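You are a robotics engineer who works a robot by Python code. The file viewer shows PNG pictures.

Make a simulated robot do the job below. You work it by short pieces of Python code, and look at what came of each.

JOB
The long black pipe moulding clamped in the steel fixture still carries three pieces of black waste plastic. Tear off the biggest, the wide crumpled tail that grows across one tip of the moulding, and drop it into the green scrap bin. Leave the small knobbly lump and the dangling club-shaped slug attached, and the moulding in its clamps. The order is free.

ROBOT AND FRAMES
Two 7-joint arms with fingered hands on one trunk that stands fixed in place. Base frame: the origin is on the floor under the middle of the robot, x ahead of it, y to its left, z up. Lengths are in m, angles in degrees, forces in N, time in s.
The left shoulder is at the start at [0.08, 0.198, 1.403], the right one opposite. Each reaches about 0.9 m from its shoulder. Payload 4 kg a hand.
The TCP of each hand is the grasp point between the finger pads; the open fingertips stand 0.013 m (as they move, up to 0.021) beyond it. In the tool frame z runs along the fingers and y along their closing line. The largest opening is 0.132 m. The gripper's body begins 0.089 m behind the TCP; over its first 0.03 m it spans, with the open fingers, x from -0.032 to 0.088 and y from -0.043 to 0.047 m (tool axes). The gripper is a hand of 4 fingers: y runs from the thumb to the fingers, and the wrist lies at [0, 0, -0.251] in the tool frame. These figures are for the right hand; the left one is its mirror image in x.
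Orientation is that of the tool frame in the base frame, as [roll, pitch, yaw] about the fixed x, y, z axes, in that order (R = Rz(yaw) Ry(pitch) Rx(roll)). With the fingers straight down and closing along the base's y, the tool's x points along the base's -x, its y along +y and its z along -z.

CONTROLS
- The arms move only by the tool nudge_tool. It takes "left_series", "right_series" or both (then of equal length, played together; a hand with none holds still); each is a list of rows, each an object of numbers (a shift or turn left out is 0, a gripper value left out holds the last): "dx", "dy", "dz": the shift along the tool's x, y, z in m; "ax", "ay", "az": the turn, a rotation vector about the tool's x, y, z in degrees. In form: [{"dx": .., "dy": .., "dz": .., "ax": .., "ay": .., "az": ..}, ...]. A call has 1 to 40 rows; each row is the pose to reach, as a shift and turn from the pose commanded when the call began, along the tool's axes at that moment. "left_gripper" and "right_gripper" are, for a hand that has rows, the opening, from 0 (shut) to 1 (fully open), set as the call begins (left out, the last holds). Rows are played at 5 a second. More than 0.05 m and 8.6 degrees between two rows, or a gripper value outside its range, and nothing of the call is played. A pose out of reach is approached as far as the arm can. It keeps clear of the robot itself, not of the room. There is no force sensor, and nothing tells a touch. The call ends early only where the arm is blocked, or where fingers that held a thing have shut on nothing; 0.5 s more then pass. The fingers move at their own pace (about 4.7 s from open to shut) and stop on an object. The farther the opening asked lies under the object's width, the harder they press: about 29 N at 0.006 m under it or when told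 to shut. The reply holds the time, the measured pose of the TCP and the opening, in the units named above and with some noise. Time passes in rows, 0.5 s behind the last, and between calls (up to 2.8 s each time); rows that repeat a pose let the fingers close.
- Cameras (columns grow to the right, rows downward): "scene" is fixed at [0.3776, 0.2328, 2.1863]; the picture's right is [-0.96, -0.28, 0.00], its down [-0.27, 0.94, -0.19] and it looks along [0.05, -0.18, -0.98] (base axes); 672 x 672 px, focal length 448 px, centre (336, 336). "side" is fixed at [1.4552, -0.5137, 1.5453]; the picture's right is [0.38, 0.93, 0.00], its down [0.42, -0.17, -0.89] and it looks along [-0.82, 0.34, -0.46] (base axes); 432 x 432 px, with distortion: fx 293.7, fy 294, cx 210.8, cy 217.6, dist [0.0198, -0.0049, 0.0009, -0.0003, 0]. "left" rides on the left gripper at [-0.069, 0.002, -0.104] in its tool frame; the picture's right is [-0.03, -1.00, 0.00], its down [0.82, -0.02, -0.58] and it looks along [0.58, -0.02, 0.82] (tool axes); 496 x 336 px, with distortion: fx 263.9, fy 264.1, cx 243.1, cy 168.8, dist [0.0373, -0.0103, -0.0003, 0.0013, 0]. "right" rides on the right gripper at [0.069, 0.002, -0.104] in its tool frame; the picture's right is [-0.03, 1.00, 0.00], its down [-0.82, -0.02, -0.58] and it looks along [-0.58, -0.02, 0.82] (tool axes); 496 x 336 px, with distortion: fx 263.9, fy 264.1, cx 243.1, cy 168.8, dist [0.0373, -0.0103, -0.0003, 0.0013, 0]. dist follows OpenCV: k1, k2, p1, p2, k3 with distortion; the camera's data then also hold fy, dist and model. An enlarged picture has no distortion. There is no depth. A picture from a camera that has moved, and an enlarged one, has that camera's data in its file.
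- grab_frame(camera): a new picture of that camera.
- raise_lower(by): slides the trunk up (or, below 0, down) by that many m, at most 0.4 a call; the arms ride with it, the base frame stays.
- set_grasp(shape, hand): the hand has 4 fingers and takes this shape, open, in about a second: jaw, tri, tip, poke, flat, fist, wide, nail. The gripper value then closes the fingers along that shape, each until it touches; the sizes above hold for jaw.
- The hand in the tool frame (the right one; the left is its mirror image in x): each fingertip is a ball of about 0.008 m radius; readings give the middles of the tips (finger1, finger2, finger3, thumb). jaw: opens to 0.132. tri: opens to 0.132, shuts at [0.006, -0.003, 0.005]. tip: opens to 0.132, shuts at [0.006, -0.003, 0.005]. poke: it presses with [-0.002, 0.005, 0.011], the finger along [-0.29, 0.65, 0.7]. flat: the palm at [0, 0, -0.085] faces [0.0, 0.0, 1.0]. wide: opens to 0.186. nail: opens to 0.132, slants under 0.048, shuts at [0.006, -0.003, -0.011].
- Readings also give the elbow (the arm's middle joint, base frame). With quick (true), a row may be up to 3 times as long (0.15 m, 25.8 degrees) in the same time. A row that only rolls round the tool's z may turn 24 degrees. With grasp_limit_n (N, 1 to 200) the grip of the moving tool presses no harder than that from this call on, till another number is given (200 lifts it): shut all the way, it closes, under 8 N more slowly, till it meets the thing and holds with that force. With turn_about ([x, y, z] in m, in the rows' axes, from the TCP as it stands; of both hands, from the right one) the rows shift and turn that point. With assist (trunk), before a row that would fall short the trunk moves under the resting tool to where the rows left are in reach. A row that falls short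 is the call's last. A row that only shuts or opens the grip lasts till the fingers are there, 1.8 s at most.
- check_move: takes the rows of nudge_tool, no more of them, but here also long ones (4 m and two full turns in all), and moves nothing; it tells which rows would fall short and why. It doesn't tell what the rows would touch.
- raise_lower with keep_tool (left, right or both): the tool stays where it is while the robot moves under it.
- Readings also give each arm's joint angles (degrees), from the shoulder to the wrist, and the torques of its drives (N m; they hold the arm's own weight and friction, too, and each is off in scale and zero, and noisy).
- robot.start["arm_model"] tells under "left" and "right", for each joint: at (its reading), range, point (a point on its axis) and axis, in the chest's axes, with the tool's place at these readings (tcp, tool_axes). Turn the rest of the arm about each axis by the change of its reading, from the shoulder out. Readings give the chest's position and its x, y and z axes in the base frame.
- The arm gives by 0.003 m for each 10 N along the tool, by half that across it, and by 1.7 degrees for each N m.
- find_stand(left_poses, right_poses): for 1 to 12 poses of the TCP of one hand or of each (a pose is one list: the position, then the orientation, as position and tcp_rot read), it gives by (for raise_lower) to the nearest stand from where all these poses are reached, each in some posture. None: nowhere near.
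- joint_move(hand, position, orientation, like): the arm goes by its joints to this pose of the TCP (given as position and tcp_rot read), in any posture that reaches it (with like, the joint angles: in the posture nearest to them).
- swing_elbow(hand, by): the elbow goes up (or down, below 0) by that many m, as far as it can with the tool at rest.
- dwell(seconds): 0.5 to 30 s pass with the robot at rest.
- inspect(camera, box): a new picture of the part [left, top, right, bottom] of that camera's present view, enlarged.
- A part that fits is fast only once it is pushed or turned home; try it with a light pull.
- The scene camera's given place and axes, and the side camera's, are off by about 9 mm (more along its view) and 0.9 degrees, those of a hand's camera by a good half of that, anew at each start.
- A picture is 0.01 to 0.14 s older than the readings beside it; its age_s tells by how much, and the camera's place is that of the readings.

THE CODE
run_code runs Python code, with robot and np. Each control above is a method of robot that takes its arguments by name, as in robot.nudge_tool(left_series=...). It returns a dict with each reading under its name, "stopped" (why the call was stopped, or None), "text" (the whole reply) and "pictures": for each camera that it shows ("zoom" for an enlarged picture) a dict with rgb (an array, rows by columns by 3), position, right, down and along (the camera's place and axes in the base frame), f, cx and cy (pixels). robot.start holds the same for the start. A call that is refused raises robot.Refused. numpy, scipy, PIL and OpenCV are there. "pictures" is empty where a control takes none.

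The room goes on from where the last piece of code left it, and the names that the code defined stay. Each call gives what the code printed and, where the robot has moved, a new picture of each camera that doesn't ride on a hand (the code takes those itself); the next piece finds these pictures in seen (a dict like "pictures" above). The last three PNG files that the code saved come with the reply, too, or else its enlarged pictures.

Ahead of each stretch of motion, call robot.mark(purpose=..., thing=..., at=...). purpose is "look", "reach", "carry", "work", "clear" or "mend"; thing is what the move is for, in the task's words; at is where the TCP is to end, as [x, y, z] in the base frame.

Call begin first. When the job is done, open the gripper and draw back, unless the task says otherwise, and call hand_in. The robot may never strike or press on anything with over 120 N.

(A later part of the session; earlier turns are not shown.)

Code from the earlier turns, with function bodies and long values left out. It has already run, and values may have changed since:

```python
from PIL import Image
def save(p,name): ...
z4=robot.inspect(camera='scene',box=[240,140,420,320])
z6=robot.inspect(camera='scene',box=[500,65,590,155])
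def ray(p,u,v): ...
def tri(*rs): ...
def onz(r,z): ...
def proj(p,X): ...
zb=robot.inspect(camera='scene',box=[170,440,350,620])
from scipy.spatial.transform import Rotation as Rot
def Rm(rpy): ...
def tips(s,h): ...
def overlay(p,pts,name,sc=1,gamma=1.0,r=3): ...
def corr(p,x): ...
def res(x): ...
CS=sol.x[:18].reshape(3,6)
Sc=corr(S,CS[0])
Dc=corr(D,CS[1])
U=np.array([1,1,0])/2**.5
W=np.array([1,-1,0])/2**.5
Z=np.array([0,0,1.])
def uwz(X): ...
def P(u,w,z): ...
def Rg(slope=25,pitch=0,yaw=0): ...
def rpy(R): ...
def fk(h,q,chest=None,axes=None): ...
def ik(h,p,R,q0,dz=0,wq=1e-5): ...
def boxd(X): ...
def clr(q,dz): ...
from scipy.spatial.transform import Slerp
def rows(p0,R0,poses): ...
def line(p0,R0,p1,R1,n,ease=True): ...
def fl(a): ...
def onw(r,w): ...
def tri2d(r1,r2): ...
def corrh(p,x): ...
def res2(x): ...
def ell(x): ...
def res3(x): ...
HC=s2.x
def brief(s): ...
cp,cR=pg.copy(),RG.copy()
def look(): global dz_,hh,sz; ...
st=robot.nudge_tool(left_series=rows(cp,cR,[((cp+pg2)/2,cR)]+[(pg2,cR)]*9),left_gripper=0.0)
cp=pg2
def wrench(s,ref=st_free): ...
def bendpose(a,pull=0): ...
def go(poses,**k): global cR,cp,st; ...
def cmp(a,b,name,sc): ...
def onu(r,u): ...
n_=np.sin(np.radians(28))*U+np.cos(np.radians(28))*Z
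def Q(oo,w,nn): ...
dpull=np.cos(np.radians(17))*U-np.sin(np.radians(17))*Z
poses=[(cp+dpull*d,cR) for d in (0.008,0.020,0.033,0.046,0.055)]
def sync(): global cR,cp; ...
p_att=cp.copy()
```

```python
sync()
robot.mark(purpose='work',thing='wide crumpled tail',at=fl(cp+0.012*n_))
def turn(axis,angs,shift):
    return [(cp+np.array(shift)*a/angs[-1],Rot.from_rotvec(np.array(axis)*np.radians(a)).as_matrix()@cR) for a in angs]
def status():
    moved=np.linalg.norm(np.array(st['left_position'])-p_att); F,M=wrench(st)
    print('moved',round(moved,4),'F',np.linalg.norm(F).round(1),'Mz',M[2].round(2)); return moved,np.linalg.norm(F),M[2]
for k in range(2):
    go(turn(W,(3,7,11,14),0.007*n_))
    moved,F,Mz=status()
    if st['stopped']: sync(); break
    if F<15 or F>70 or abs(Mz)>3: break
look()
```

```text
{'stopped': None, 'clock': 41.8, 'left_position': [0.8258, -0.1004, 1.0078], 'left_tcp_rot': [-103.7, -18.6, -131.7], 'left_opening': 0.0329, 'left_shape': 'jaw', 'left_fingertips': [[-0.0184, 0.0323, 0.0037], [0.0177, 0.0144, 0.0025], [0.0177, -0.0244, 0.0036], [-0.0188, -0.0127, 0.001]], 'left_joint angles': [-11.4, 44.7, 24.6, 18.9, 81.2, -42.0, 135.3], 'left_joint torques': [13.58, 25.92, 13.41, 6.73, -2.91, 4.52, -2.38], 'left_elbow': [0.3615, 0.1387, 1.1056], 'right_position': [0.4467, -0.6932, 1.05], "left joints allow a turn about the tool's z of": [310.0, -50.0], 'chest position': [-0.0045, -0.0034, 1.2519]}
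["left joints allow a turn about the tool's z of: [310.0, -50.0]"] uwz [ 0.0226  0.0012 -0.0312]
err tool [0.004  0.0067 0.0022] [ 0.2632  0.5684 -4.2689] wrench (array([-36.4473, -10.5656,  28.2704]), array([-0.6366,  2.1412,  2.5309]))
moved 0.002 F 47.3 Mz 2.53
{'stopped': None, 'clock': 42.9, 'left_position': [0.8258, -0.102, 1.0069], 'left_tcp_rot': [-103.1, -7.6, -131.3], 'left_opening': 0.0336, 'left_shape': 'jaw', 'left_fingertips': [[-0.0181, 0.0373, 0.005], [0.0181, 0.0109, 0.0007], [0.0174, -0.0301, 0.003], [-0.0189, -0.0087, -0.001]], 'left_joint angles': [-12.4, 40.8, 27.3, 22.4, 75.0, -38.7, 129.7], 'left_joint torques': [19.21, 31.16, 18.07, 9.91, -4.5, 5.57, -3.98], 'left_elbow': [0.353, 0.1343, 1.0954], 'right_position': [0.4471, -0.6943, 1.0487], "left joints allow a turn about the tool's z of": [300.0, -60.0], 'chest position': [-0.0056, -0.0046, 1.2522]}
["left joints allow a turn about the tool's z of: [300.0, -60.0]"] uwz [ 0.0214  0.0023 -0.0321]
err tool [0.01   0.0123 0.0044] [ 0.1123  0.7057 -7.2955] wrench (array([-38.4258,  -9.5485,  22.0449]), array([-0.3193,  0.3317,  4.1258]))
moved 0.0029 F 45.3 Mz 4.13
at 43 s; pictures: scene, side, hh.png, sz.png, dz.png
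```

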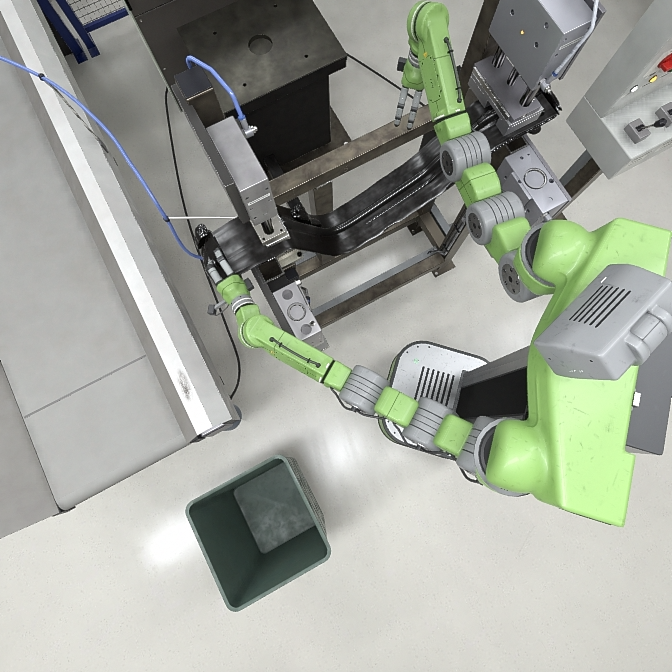

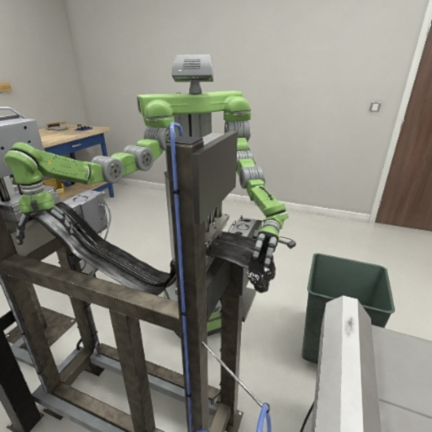

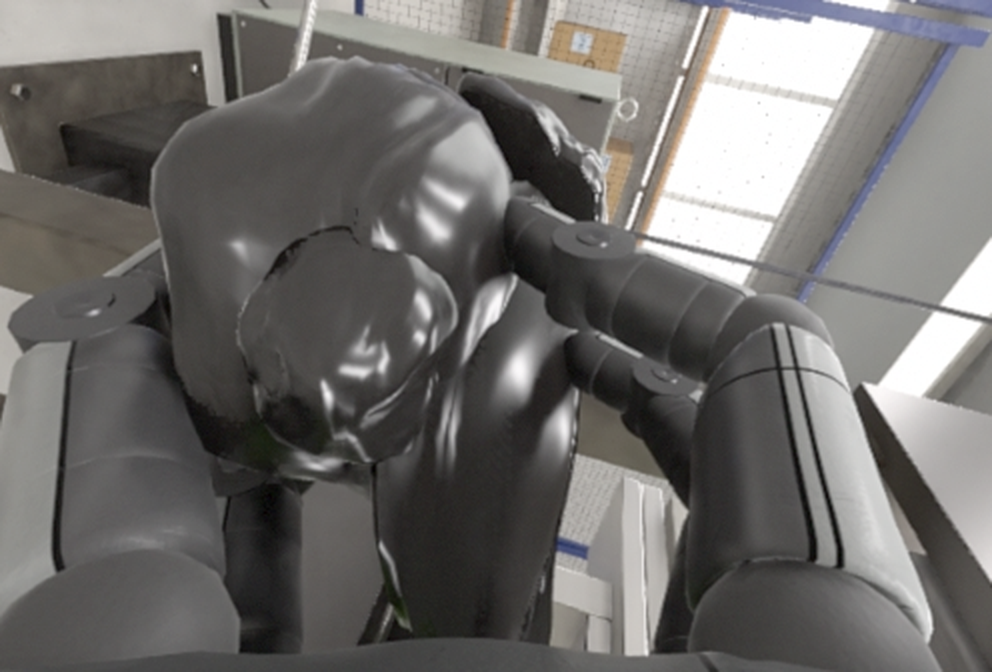

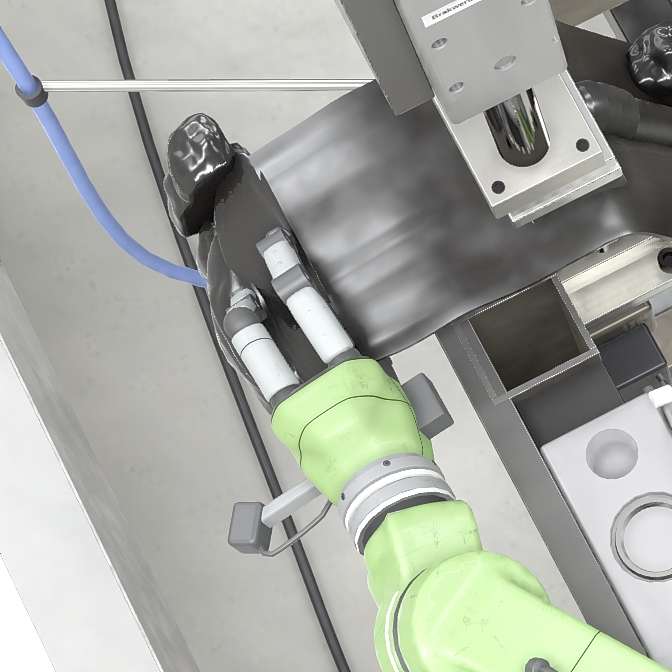

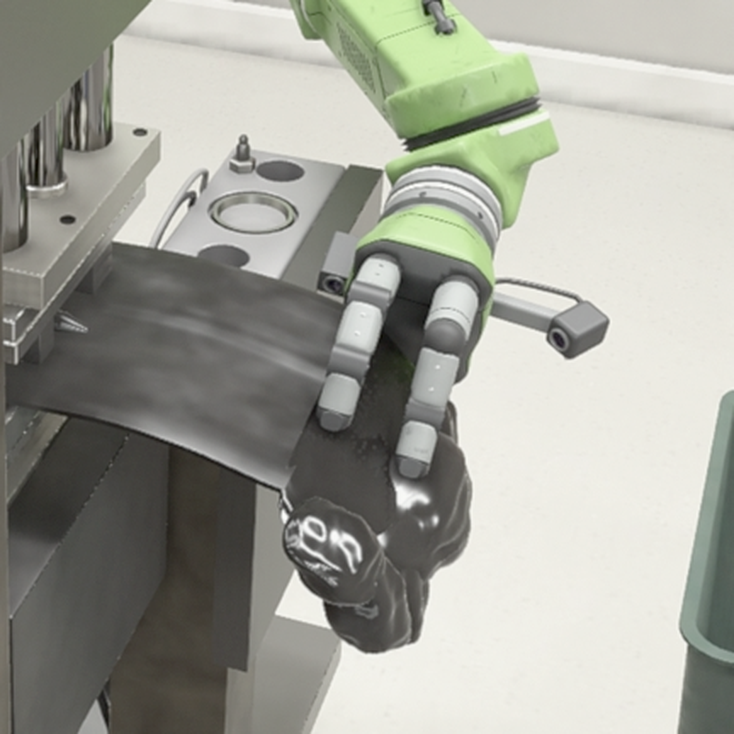

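```python
robot.mark(purpose='work',thing='wide crumpled tail',at=fl(cp+0.04*Z))
poses=[(cp+dzz*Z-du*U,Rot.from_rotvec(W*np.radians(a)).as_matrix()@cR) for a,du,dzz in [(-5,0.003,0.0),(-10,0.006,0.004),(-14,0.008,0.014),(-15,0.008,0.028),(-15,0.008,0.040)]]
go(poses); status()
if st['stopped']: sync()
look()
```

```text
{'stopped': None, 'clock': 44.5, 'left_position': [0.8342, -0.095, 1.0512], 'left_tcp_rot': [-104.0, -14.9, -131.5], 'left_opening': 0.0314, 'left_shape': 'jaw', 'left_fingertips': [[-0.018, 0.0306, 0.0039], [0.0179, 0.0128, 0.0023], [0.018, -0.0203, 0.0032], [-0.0192, -0.0116, 0.0004]], 'left_joint angles': [-11.6, 41.6, 35.4, 17.4, 73.1, -43.8, 142.3], 'left_joint torques': [-4.42, 22.38, 13.52, 5.97, 1.02, 0.33, 0.15], 'left_elbow': [0.3603, 0.1406, 1.1247], 'right_position': [0.4527, -0.6931, 1.0467], "left joints allow a turn about the tool's z of": [320.0, -40.0], 'chest position': [0.0043, -0.0016, 1.2515]}
["left joints allow a turn about the tool's z of: [320.0, -40.0]"] uwz [0.0323 0.0033 0.0122]
err tool [-0.0107  0.005   0.0048] [ 0.052  -0.7285  0.2491] wrench (array([ 0.259 , -2.3089,  5.4564]), array([-0.0109,  0.5642, -0.008 ]))
moved 0.046 F 5.9 Mz -0.01
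at 44 s; pictures: scene, side, hh.png, sz.png, dz.png
```

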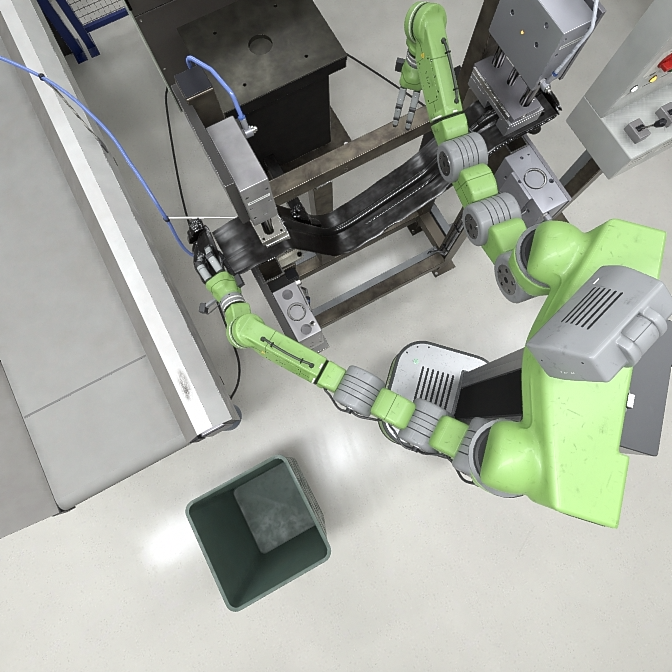

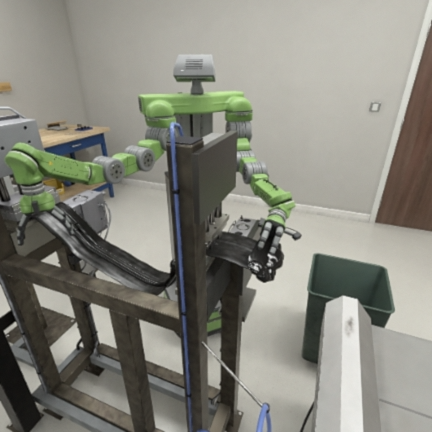

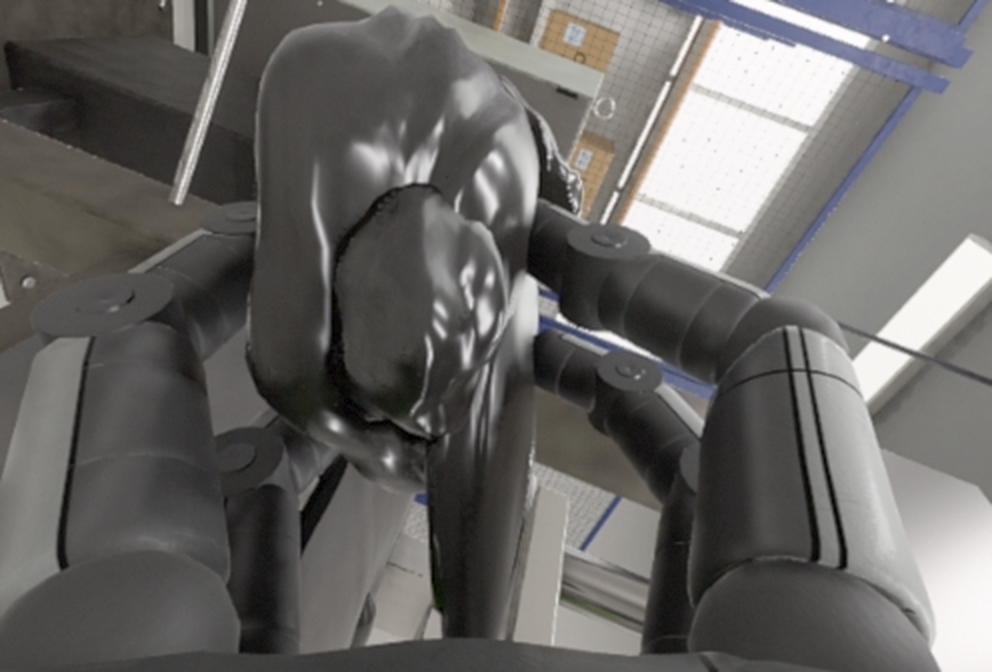

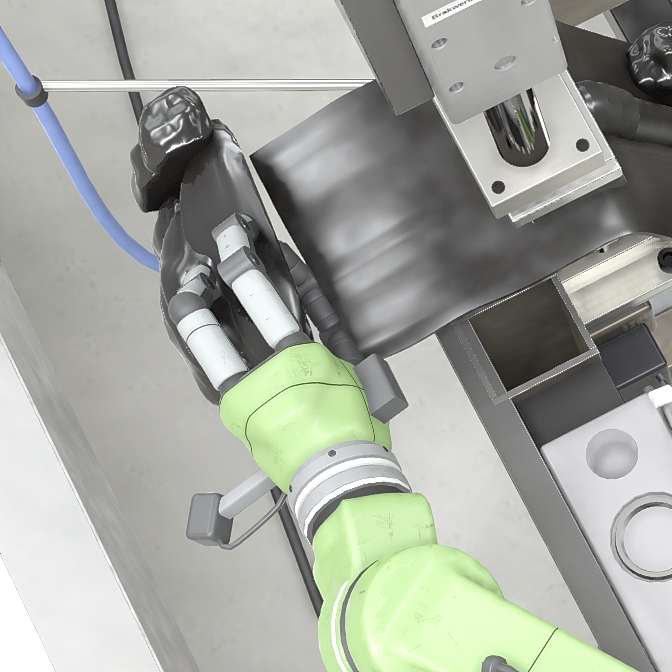

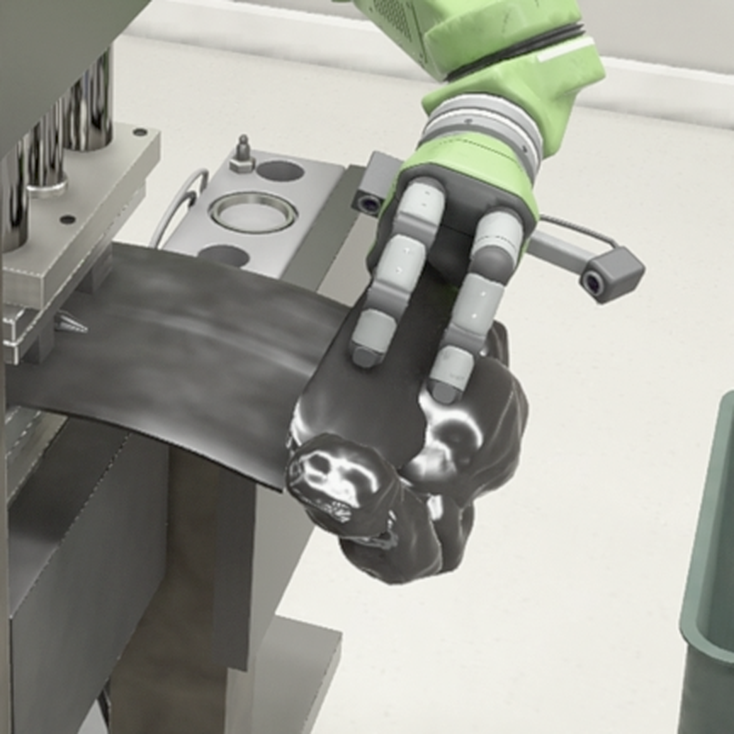

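```python
from scipy.interpolate import CubicSpline
sync()
binc=np.array([0.548,0.659,0.515]); pe=np.array([0.528,0.640,0.69])
az=np.radians(44); pit=np.radians(62)
rad=np.array([np.cos(az),np.sin(az),0]); ze=np.cos(pit)*rad-np.sin(pit)*Z; xe=-(np.sin(pit)*rad+np.cos(pit)*Z)
Re=np.stack([xe,np.cross(ze,xe),ze],1)
way=np.array([cp,cp+0.035*U-0.035*W+0.008*Z,[0.835,0.16,1.03],[0.73,0.44,0.93],[0.585,0.60,0.78],pe])
sarc=np.r_[0,np.cumsum(np.linalg.norm(np.diff(way,axis=0),axis=1))]; print(sarc)
cs=CubicSpline(sarc/sarc[-1],way,bc_type='natural')
N=30; v=np.minimum(1,np.minimum(np.arange(1,N+1)/5,np.arange(N,0,-1)/5)); ts=np.cumsum(v)/v.sum()
sh=np.array([0.08,0.198])
azf=lambda p: np.arctan2(p[1]-sh[1],p[0]-sh[0])
Rz=lambda a: Rot.from_euler('z',a).as_matrix()
sl=Slerp([0,1],Rot.from_matrix([Rz(-azf(cp))@cR,Rz(-azf(pe))@Re]))
carry=[(cs(t),Rz(azf(cs(t)))@sl(np.clip((t-0.03)/0.97,0,1)).as_matrix()) for t in ts]
q=np.array(st['left_joint angles']); pp,RR=cp,cR
for p,R in carry:
    q,e=ik('left',p,R,q,-0.152); print(p.round(3),uwz(p+0.12*R[:,2]).round(3),q.round(),round(e,4),round(np.linalg.norm(p-pp),3),round(np.degrees(Rot.from_matrix(RR.T@R).magnitude()),1)); pp,RR=p,R
print(robot.check_move(left_series=rows(cp,cR,carry))['text'])
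```

```text
[0.     0.0501 0.2577 0.573  0.8359 0.9497]
[ 0.834 -0.088  1.053] [ 0.038  0.115 -0.014] [-11.  42.  35.  17.  73. -44. 143.] 0.0 0.007 0.5
[ 0.834 -0.073  1.055] [ 0.05   0.105 -0.012] [-10.  40.  38.  18.  72. -45. 144.] 0.0 0.015 1.0
[ 0.834 -0.052  1.058] [ 0.067  0.089 -0.01 ] [ -8.  37.  41.  18.  70. -47. 146.] 0.0 0.022 1.6
[ 0.835 -0.023  1.061] [ 0.091  0.068 -0.011] [ -6.  36.  44.  18.  69. -50. 146.] 0.0 0.029 2.8
[0.836 0.014 1.06 ] [ 0.12   0.042 -0.016] [ -3.  34.  47.  18.  67. -53. 147.] 0.0 0.036 3.6
[0.837 0.05  1.055] [ 0.15   0.015 -0.025] [ -0.  34.  48.  18.  66. -56. 146.] 0.0 0.037 3.6
[0.838 0.086 1.048] [ 0.18  -0.012 -0.036] [  3.  34.  49.  18.  65. -59. 144.] 0.0 0.037 3.6
[0.837 0.122 1.04 ] [ 0.208 -0.04  -0.048] [  5.  34.  49.  18.  64. -61. 143.] 0.0 0.037 3.6
[0.835 0.158 1.031] [ 0.235 -0.07  -0.062] [  8.  33.  49.  18.  63. -63. 141.] 0.0 0.037 3.6
[0.831 0.193 1.021] [ 0.261 -0.101 -0.076] [ 11.  33.  49.  18.  62. -65. 139.] 0.0 0.037 3.6
[0.824 0.228 1.011] [ 0.284 -0.134 -0.089] [ 13.  32.  50.  18.  61. -67. 138.] 0.0 0.037 3.6
[0.815 0.262 1.001] [ 0.305 -0.169 -0.104] [ 16.  31.  51.  18.  59. -68. 136.] 0.0 0.037 3.6
[0.803 0.296 0.99 ] [ 0.324 -0.204 -0.118] [ 18.  30.  52.  18.  58. -70. 135.] 0.0 0.037 3.6
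[0.791 0.328 0.979] [ 0.341 -0.241 -0.133] [ 21.  29.  52.  19.  56. -72. 133.] 0.0 0.037 3.6
[0.776 0.36  0.967] [ 0.356 -0.278 -0.149] [ 23.  28.  53.  19.  54. -73. 131.] 0.0 0.037 3.6
[0.76  0.391 0.954] [ 0.37  -0.316 -0.165] [ 26.  26.  54.  20.  53. -74. 130.] 0.0 0.037 3.6
[0.743 0.42  0.94 ] [ 0.381 -0.355 -0.182] [ 28.  24.  55.  20.  51. -75. 128.] 0.0 0.037 3.6
[0.724 0.449 0.925] [ 0.39  -0.394 -0.201] [ 30.  23.  55.  21.  49. -75. 126.] 0.0 0.037 3.6
[0.705 0.476 0.909] [ 0.398 -0.433 -0.22 ] [ 32.  21.  55.  21.  46. -75. 124.] 0.0 0.037 3.6
[0.684 0.501 0.891] [ 0.403 -0.471 -0.241] [ 34.  20.  55.  22.  44. -75. 121.] 0.0 0.037 3.6
[0.664 0.525 0.871] [ 0.407 -0.509 -0.263] [ 36.  19.  54.  22.  41. -75. 119.] 0.0 0.037 3.6
[0.643 0.547 0.85 ] [ 0.409 -0.546 -0.286] [ 38.  18.  53.  23.  38. -73. 117.] 0.0 0.037 3.6
[0.623 0.567 0.828] [ 0.409 -0.581 -0.311] [ 39.  17.  51.  23.  35. -72. 114.] 0.0 0.037 3.5
[0.602 0.586 0.803] [ 0.408 -0.615 -0.337] [ 41.  17.  49.  23.  32. -69. 112.] 0.0 0.037 3.5
[0.583 0.602 0.777] [ 0.406 -0.647 -0.365] [ 42.  18.  45.  23.  28. -67. 109.] 0.0 0.036 3.5
[0.564 0.616 0.749] [ 0.402 -0.676 -0.394] [ 43.  19.  41.  22.  24. -63. 107.] 0.0 0.036 3.5
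[0.549 0.626 0.726] [ 0.398 -0.699 -0.418] [ 44.  21.  37.  22.  21. -60. 105.] 0.0 0.029 2.8
[0.539 0.633 0.708] [ 0.395 -0.716 -0.437] [ 44.  22.  34.  21.  18. -57. 104.] 0.0 0.022 2.1
[0.532 0.638 0.696] [ 0.393 -0.726 -0.449] [ 45.  24.  31.  20.  16. -55. 103.] 0.0 0.015 1.4
[0.528 0.64  0.69 ] [ 0.392 -0.732 -0.455] [ 45.  25.  30.  20.  15. -54. 103.] 0.0 0.007 0.7
every row is in reach
left fingertips at the last pose, as now bent (base frame): [[0.522, 0.672, 0.692], [0.511, 0.637, 0.677], [0.534, 0.613, 0.676], [0.551, 0.641, 0.696]]
at 44 s; pictures: scene, side
```

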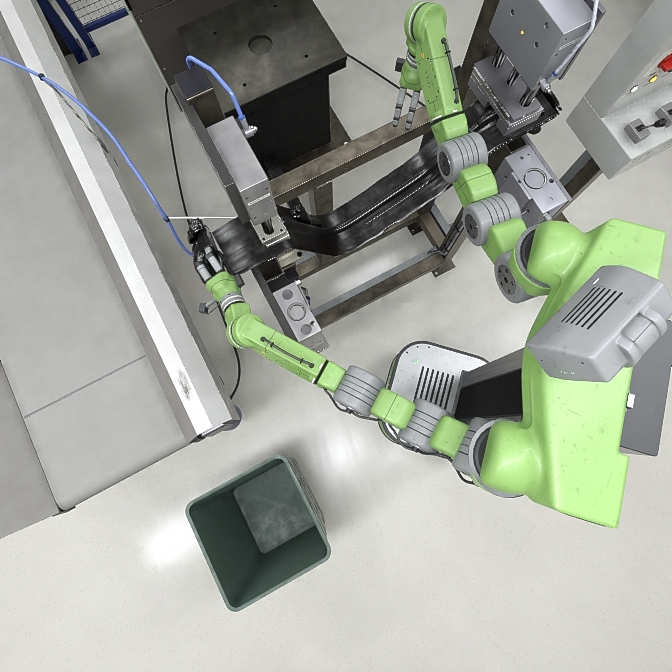

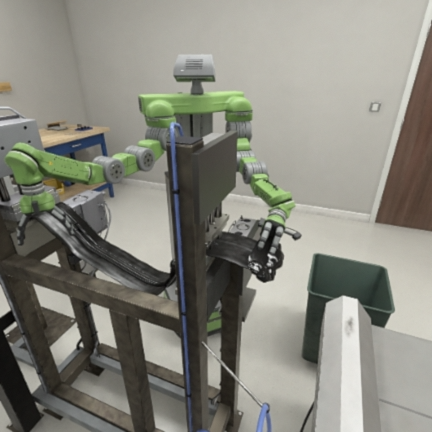

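```python
Xh,e=tri(ray(Sc,166.5,219),ray(Dc,265,408)); print('hose ring',uwz(Xh),e)
assert uwz(Xh)[1]>0.18
robot.mark(purpose='carry',thing='wide crumpled tail',at=fl(pe))
go(carry)
hh=corrh(robot.grab_frame(camera='left')['pictures']['left'],HC); overlay(hh,[binc],'hh.png',2,0.7)
k1=corr(robot.inspect(camera='scene',box=[160,410,370,620])['pictures']['zoom'],CS[0]); overlay(k1,[binc,pe],'k1.png')
k2=corr(robot.inspect(camera='side',box=[270,170,420,320])['pictures']['zoom'],CS[1]); overlay(k2,[binc,pe],'k2.png',1.5)
```

```text
hose ring [ 0.1236  0.2984 -0.2121] [0.0023020308022376544, 0.002302030802237394]
{'stopped': None, 'clock': 51.4, 'left_position': [0.5303, 0.6364, 0.6871], 'left_tcp_rot': [-179.9, 27.9, -136.0], 'left_opening': 0.0321, 'left_shape': 'jaw', 'left_fingertips': [[-0.018, 0.0324, 0.0051], [0.0178, 0.0139, 0.0029], [0.0178, -0.0184, 0.0026], [-0.0186, -0.011, -0.0014]], 'left_joint angles': [44.6, 23.3, 30.6, 21.0, 15.3, -54.8, 103.4], 'left_joint torques': [-2.46, 17.54, 12.21, 4.98, -0.13, 0.48, 0.14], 'left_elbow': [0.2405, 0.3523, 1.0278], 'right_position': [0.4518, -0.6913, 1.0495], "left joints allow a turn about the tool's z of": [270.0, -70.0], 'chest position': [0.0035, -0.0008, 1.2497]}
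["left joints allow a turn about the tool's z of: [270.0, -70.0]"] uwz [ 0.3346 -0.7287 -0.3519]
err tool [ 0.0021 -0.0042  0.0022] [ 0.1     0.1    -0.0001] wrench (array([ 14.7949,  -1.5223, -15.4167]), array([-1.2536, -4.1725, -0.0009]))
at 51 s; pictures: scene, side, hh.png, k1.png, k2.png
```

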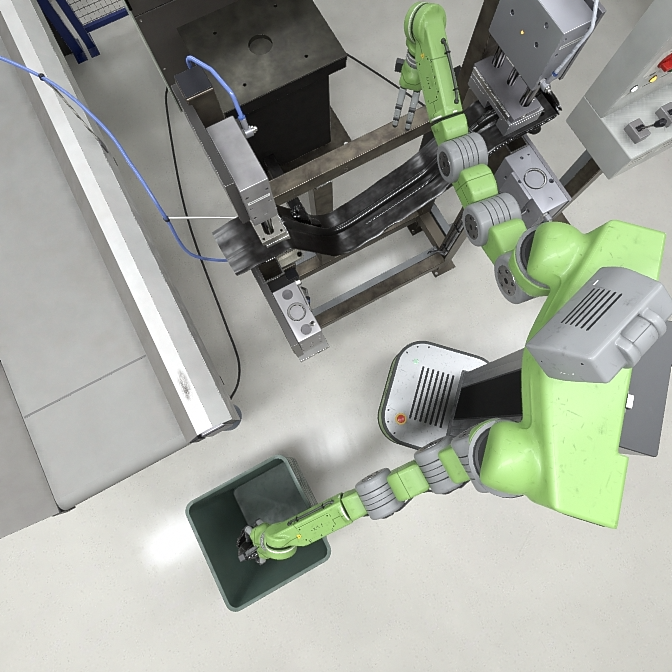

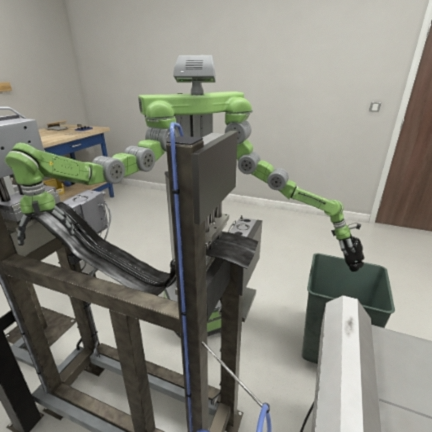

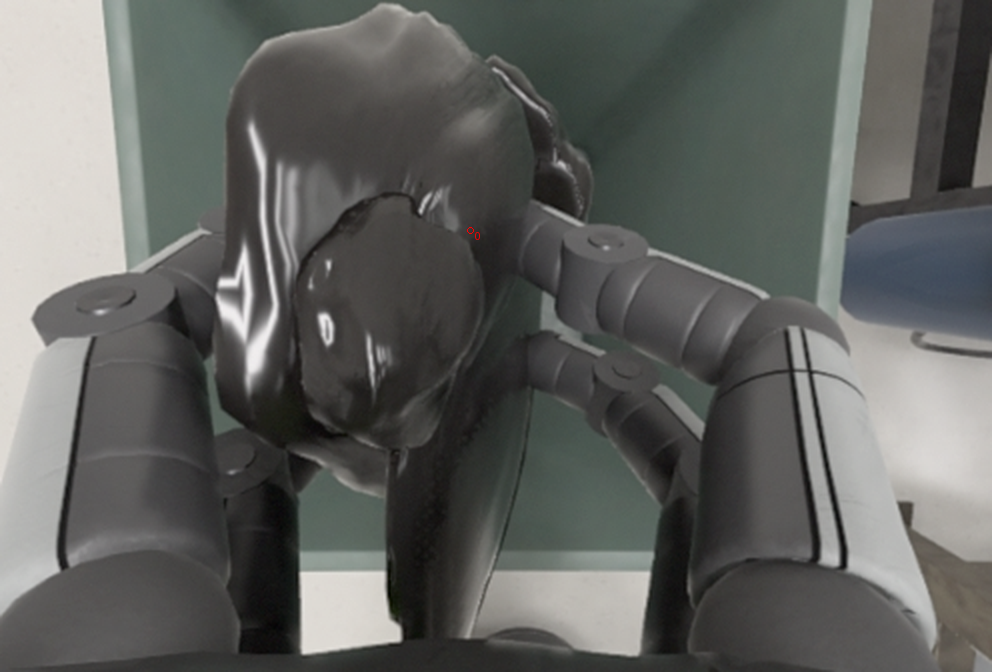

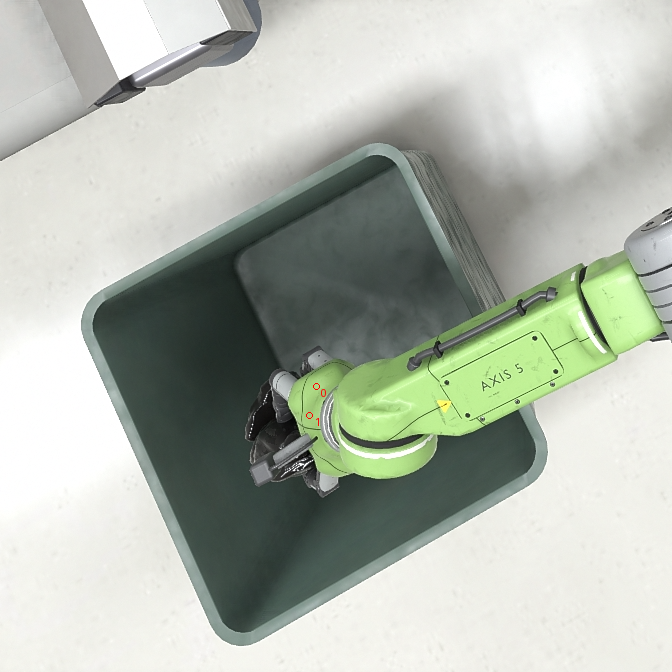

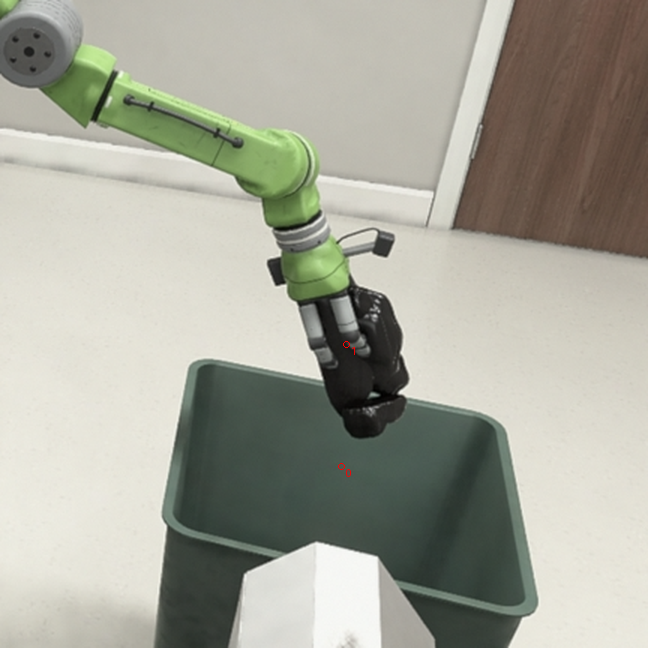

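```python
robot.mark(purpose='clear',thing='wide crumpled tail',at=fl(cp))
go([(cp,cR)],left_gripper=1.0)
hh=robot.grab_frame(camera='left')['pictures']['left']; overlay(hh,[],'hh.png',2,0.7)
```

```text
{'stopped': None, 'clock': 53.6, 'left_position': [0.5303, 0.636, 0.6868], 'left_tcp_rot': [-179.8, 28.0, -135.9], 'left_opening': 0.132, 'left_shape': 'jaw', 'left_fingertips': [[-0.018, 0.0745, 0.0042], [0.0187, 0.0742, 0.0059], [0.0186, -0.0742, 0.0057], [-0.0185, -0.0734, 0.0057]], 'left_joint angles': [44.6, 23.2, 30.6, 21.1, 15.2, -54.6, 103.5], 'left_joint torques': [-1.94, 16.8, 11.43, 4.59, 0.02, 0.33, 0.14], 'left_elbow': [0.2405, 0.3523, 1.0278], 'right_position': [0.4517, -0.6915, 1.0494], "left joints allow a turn about the tool's z of": [270.0, -70.0], 'chest position': [0.0033, -0.001, 1.2497]}
["left joints allow a turn about the tool's z of: [270.0, -70.0]"] uwz [ 0.3343 -0.7285 -0.3522]
err tool [ 0.0025 -0.0045  0.0023] [ 0.1531 -0.0002 -0.0883] wrench (array([ 15.1697,  -0.2597, -14.4581]), array([-0.7281, -4.0451,  0.0002]))
at 54 s; pictures: scene, side, hh.png
```

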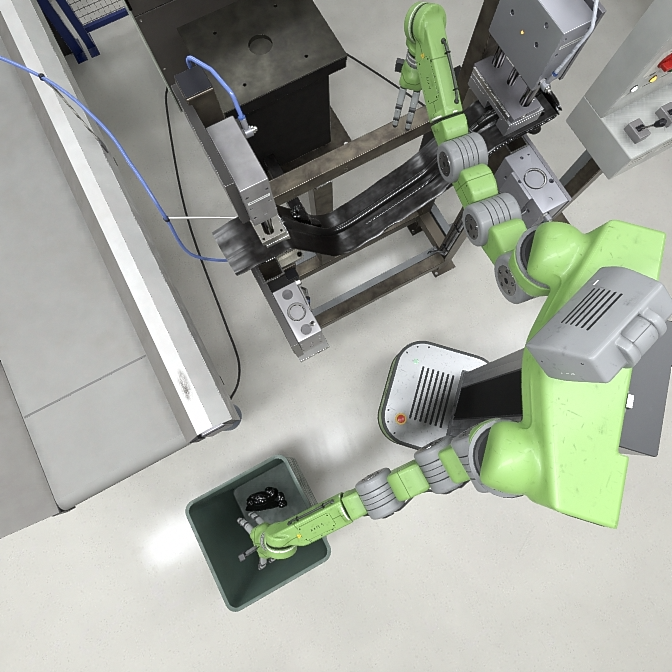

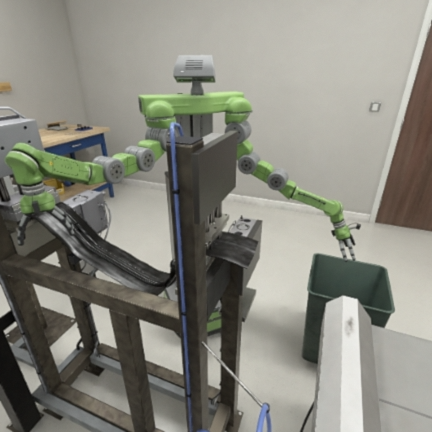

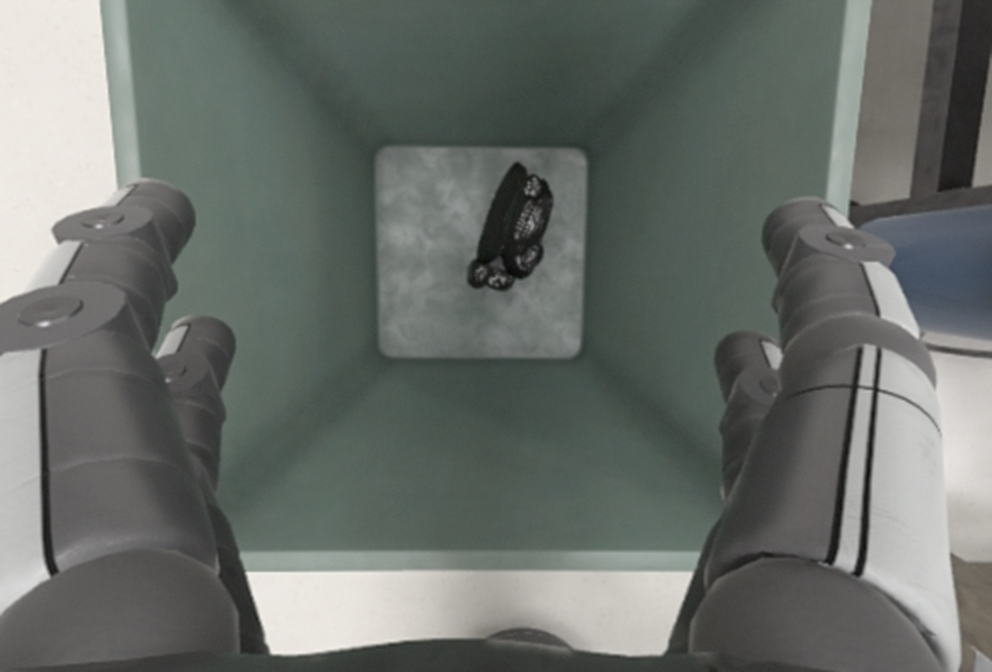

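```python
robot.mark(purpose='clear',thing='green scrap bin',at=fl(cp+0.15*Z))
st=robot.raise_lower(by=0.15); brief(st)
f1=robot.inspect(camera='scene',box=[500,65,590,155])['pictures']['zoom']
f2=robot.inspect(camera='scene',box=[240,140,420,320])['pictures']['zoom']
f3=robot.inspect(camera='scene',box=[170,440,350,620])['pictures']['zoom']
for n,a,b in (('f1',z6,f1),('f2',z4,f2),('f3',zb,f3)):
    Image.fromarray(np.hstack([a['pictures']['zoom']['rgb'],b['rgb']])).save(n+'.png')
```

```text
{'stopped': None, 'clock': 56.2, 'left_position': [0.5296, 0.6355, 0.8378], 'left_tcp_rot': [-179.9, 28.0, -135.9], 'left_opening': 0.132, 'left_shape': 'jaw', 'left_fingertips': [[-0.018, 0.0745, 0.0042], [0.0187, 0.0742, 0.0059], [0.0186, -0.0742, 0.0057], [-0.0185, -0.0734, 0.0057]], 'left_joint angles': [44.6, 23.3, 30.5, 21.0, 15.2, -54.5, 103.4], 'left_joint torques': [-1.67, 16.76, 11.62, 4.63, 0.05, 0.22, 0.12], 'left_elbow': [0.2381, 0.3537, 1.175], 'right_position': [0.4529, -0.6915, 1.1963], 'chest position': [0.0029, -0.0007, 1.3996]}
[] uwz [ 0.3335 -0.7286 -0.2012]
at 56 s; pictures: scene, side, f1.png, f2.png, f3.png
```

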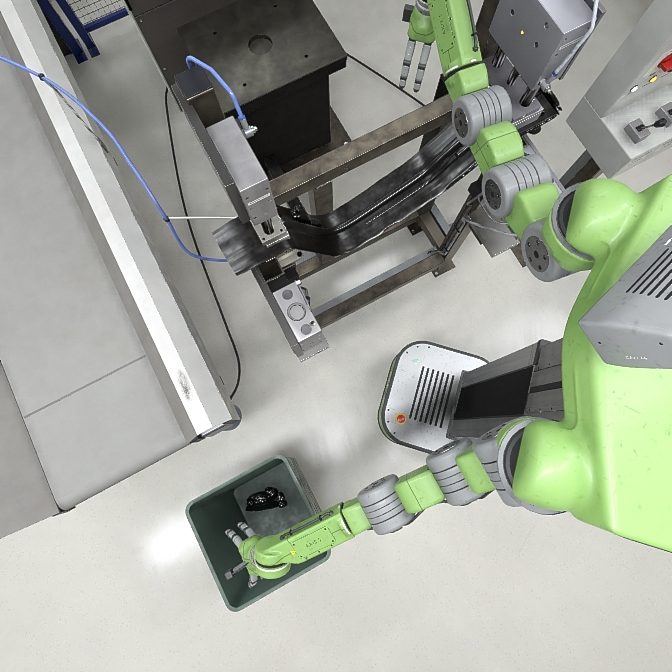

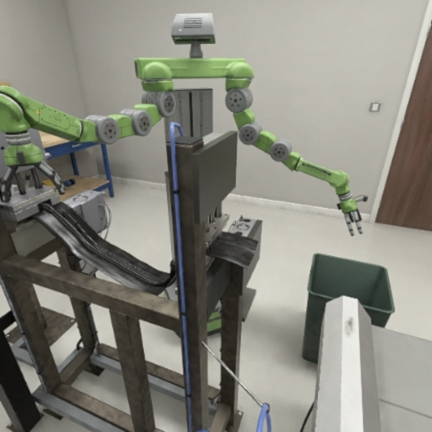

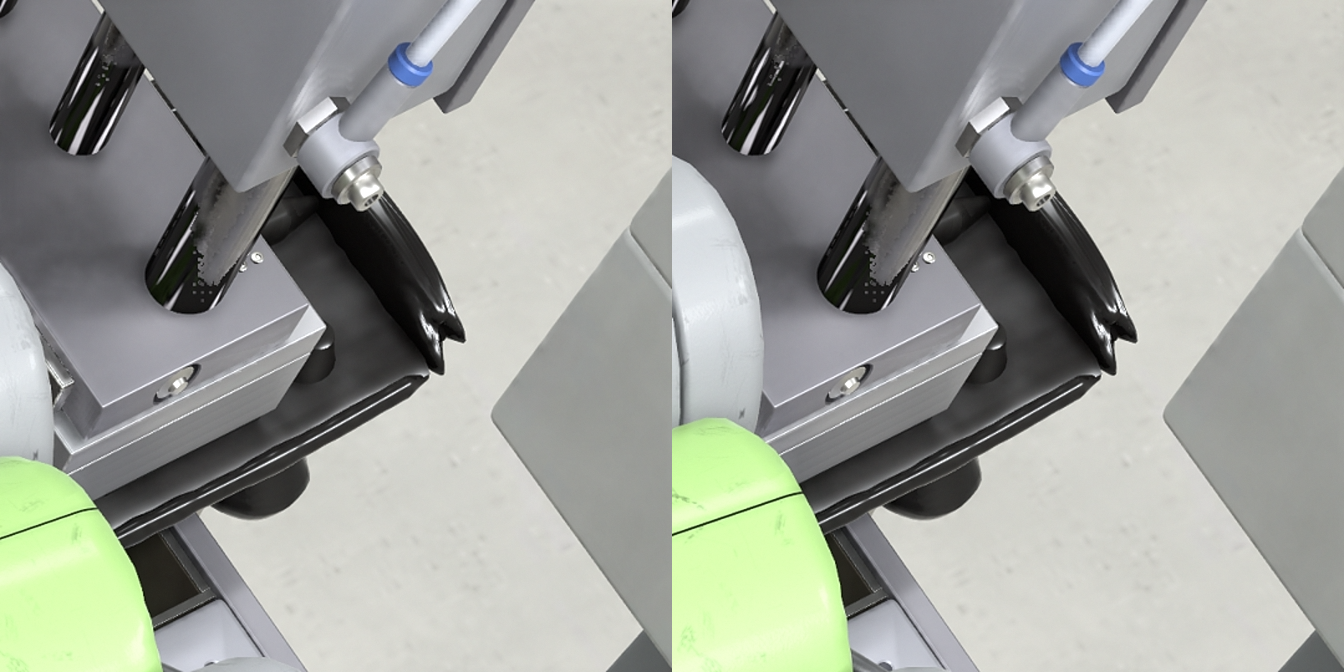

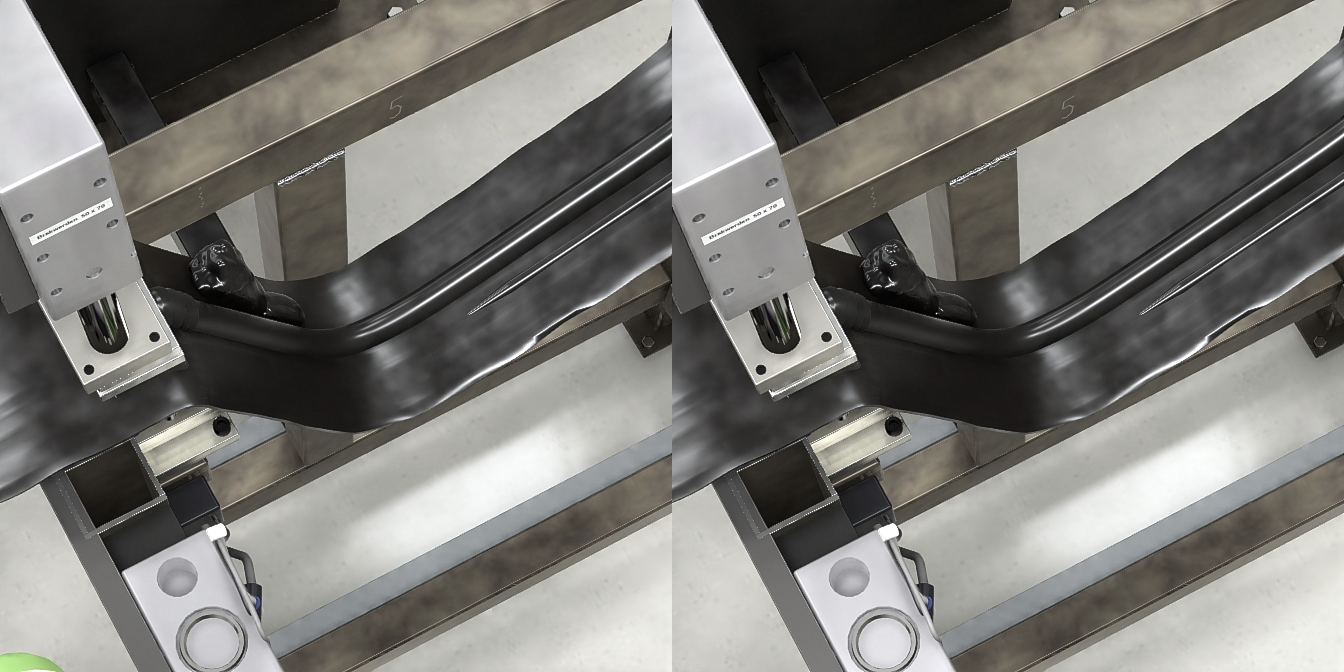

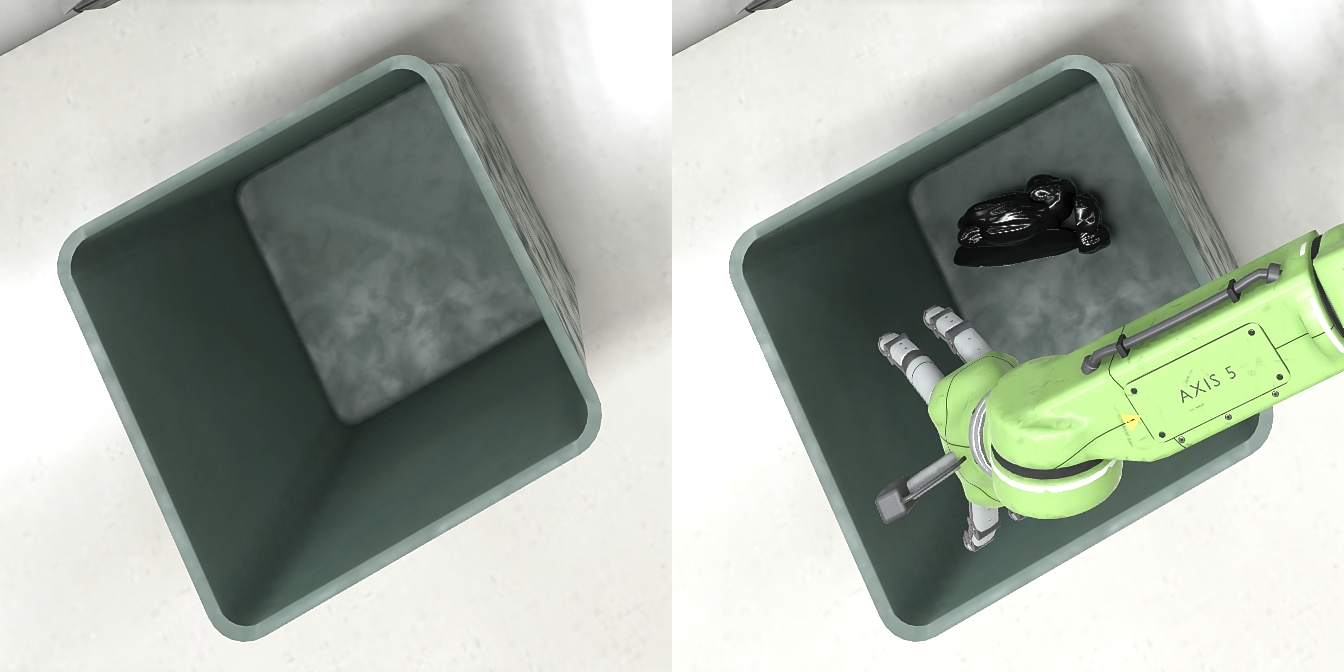

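Request:
hand_in()

```text
Handed in.
```

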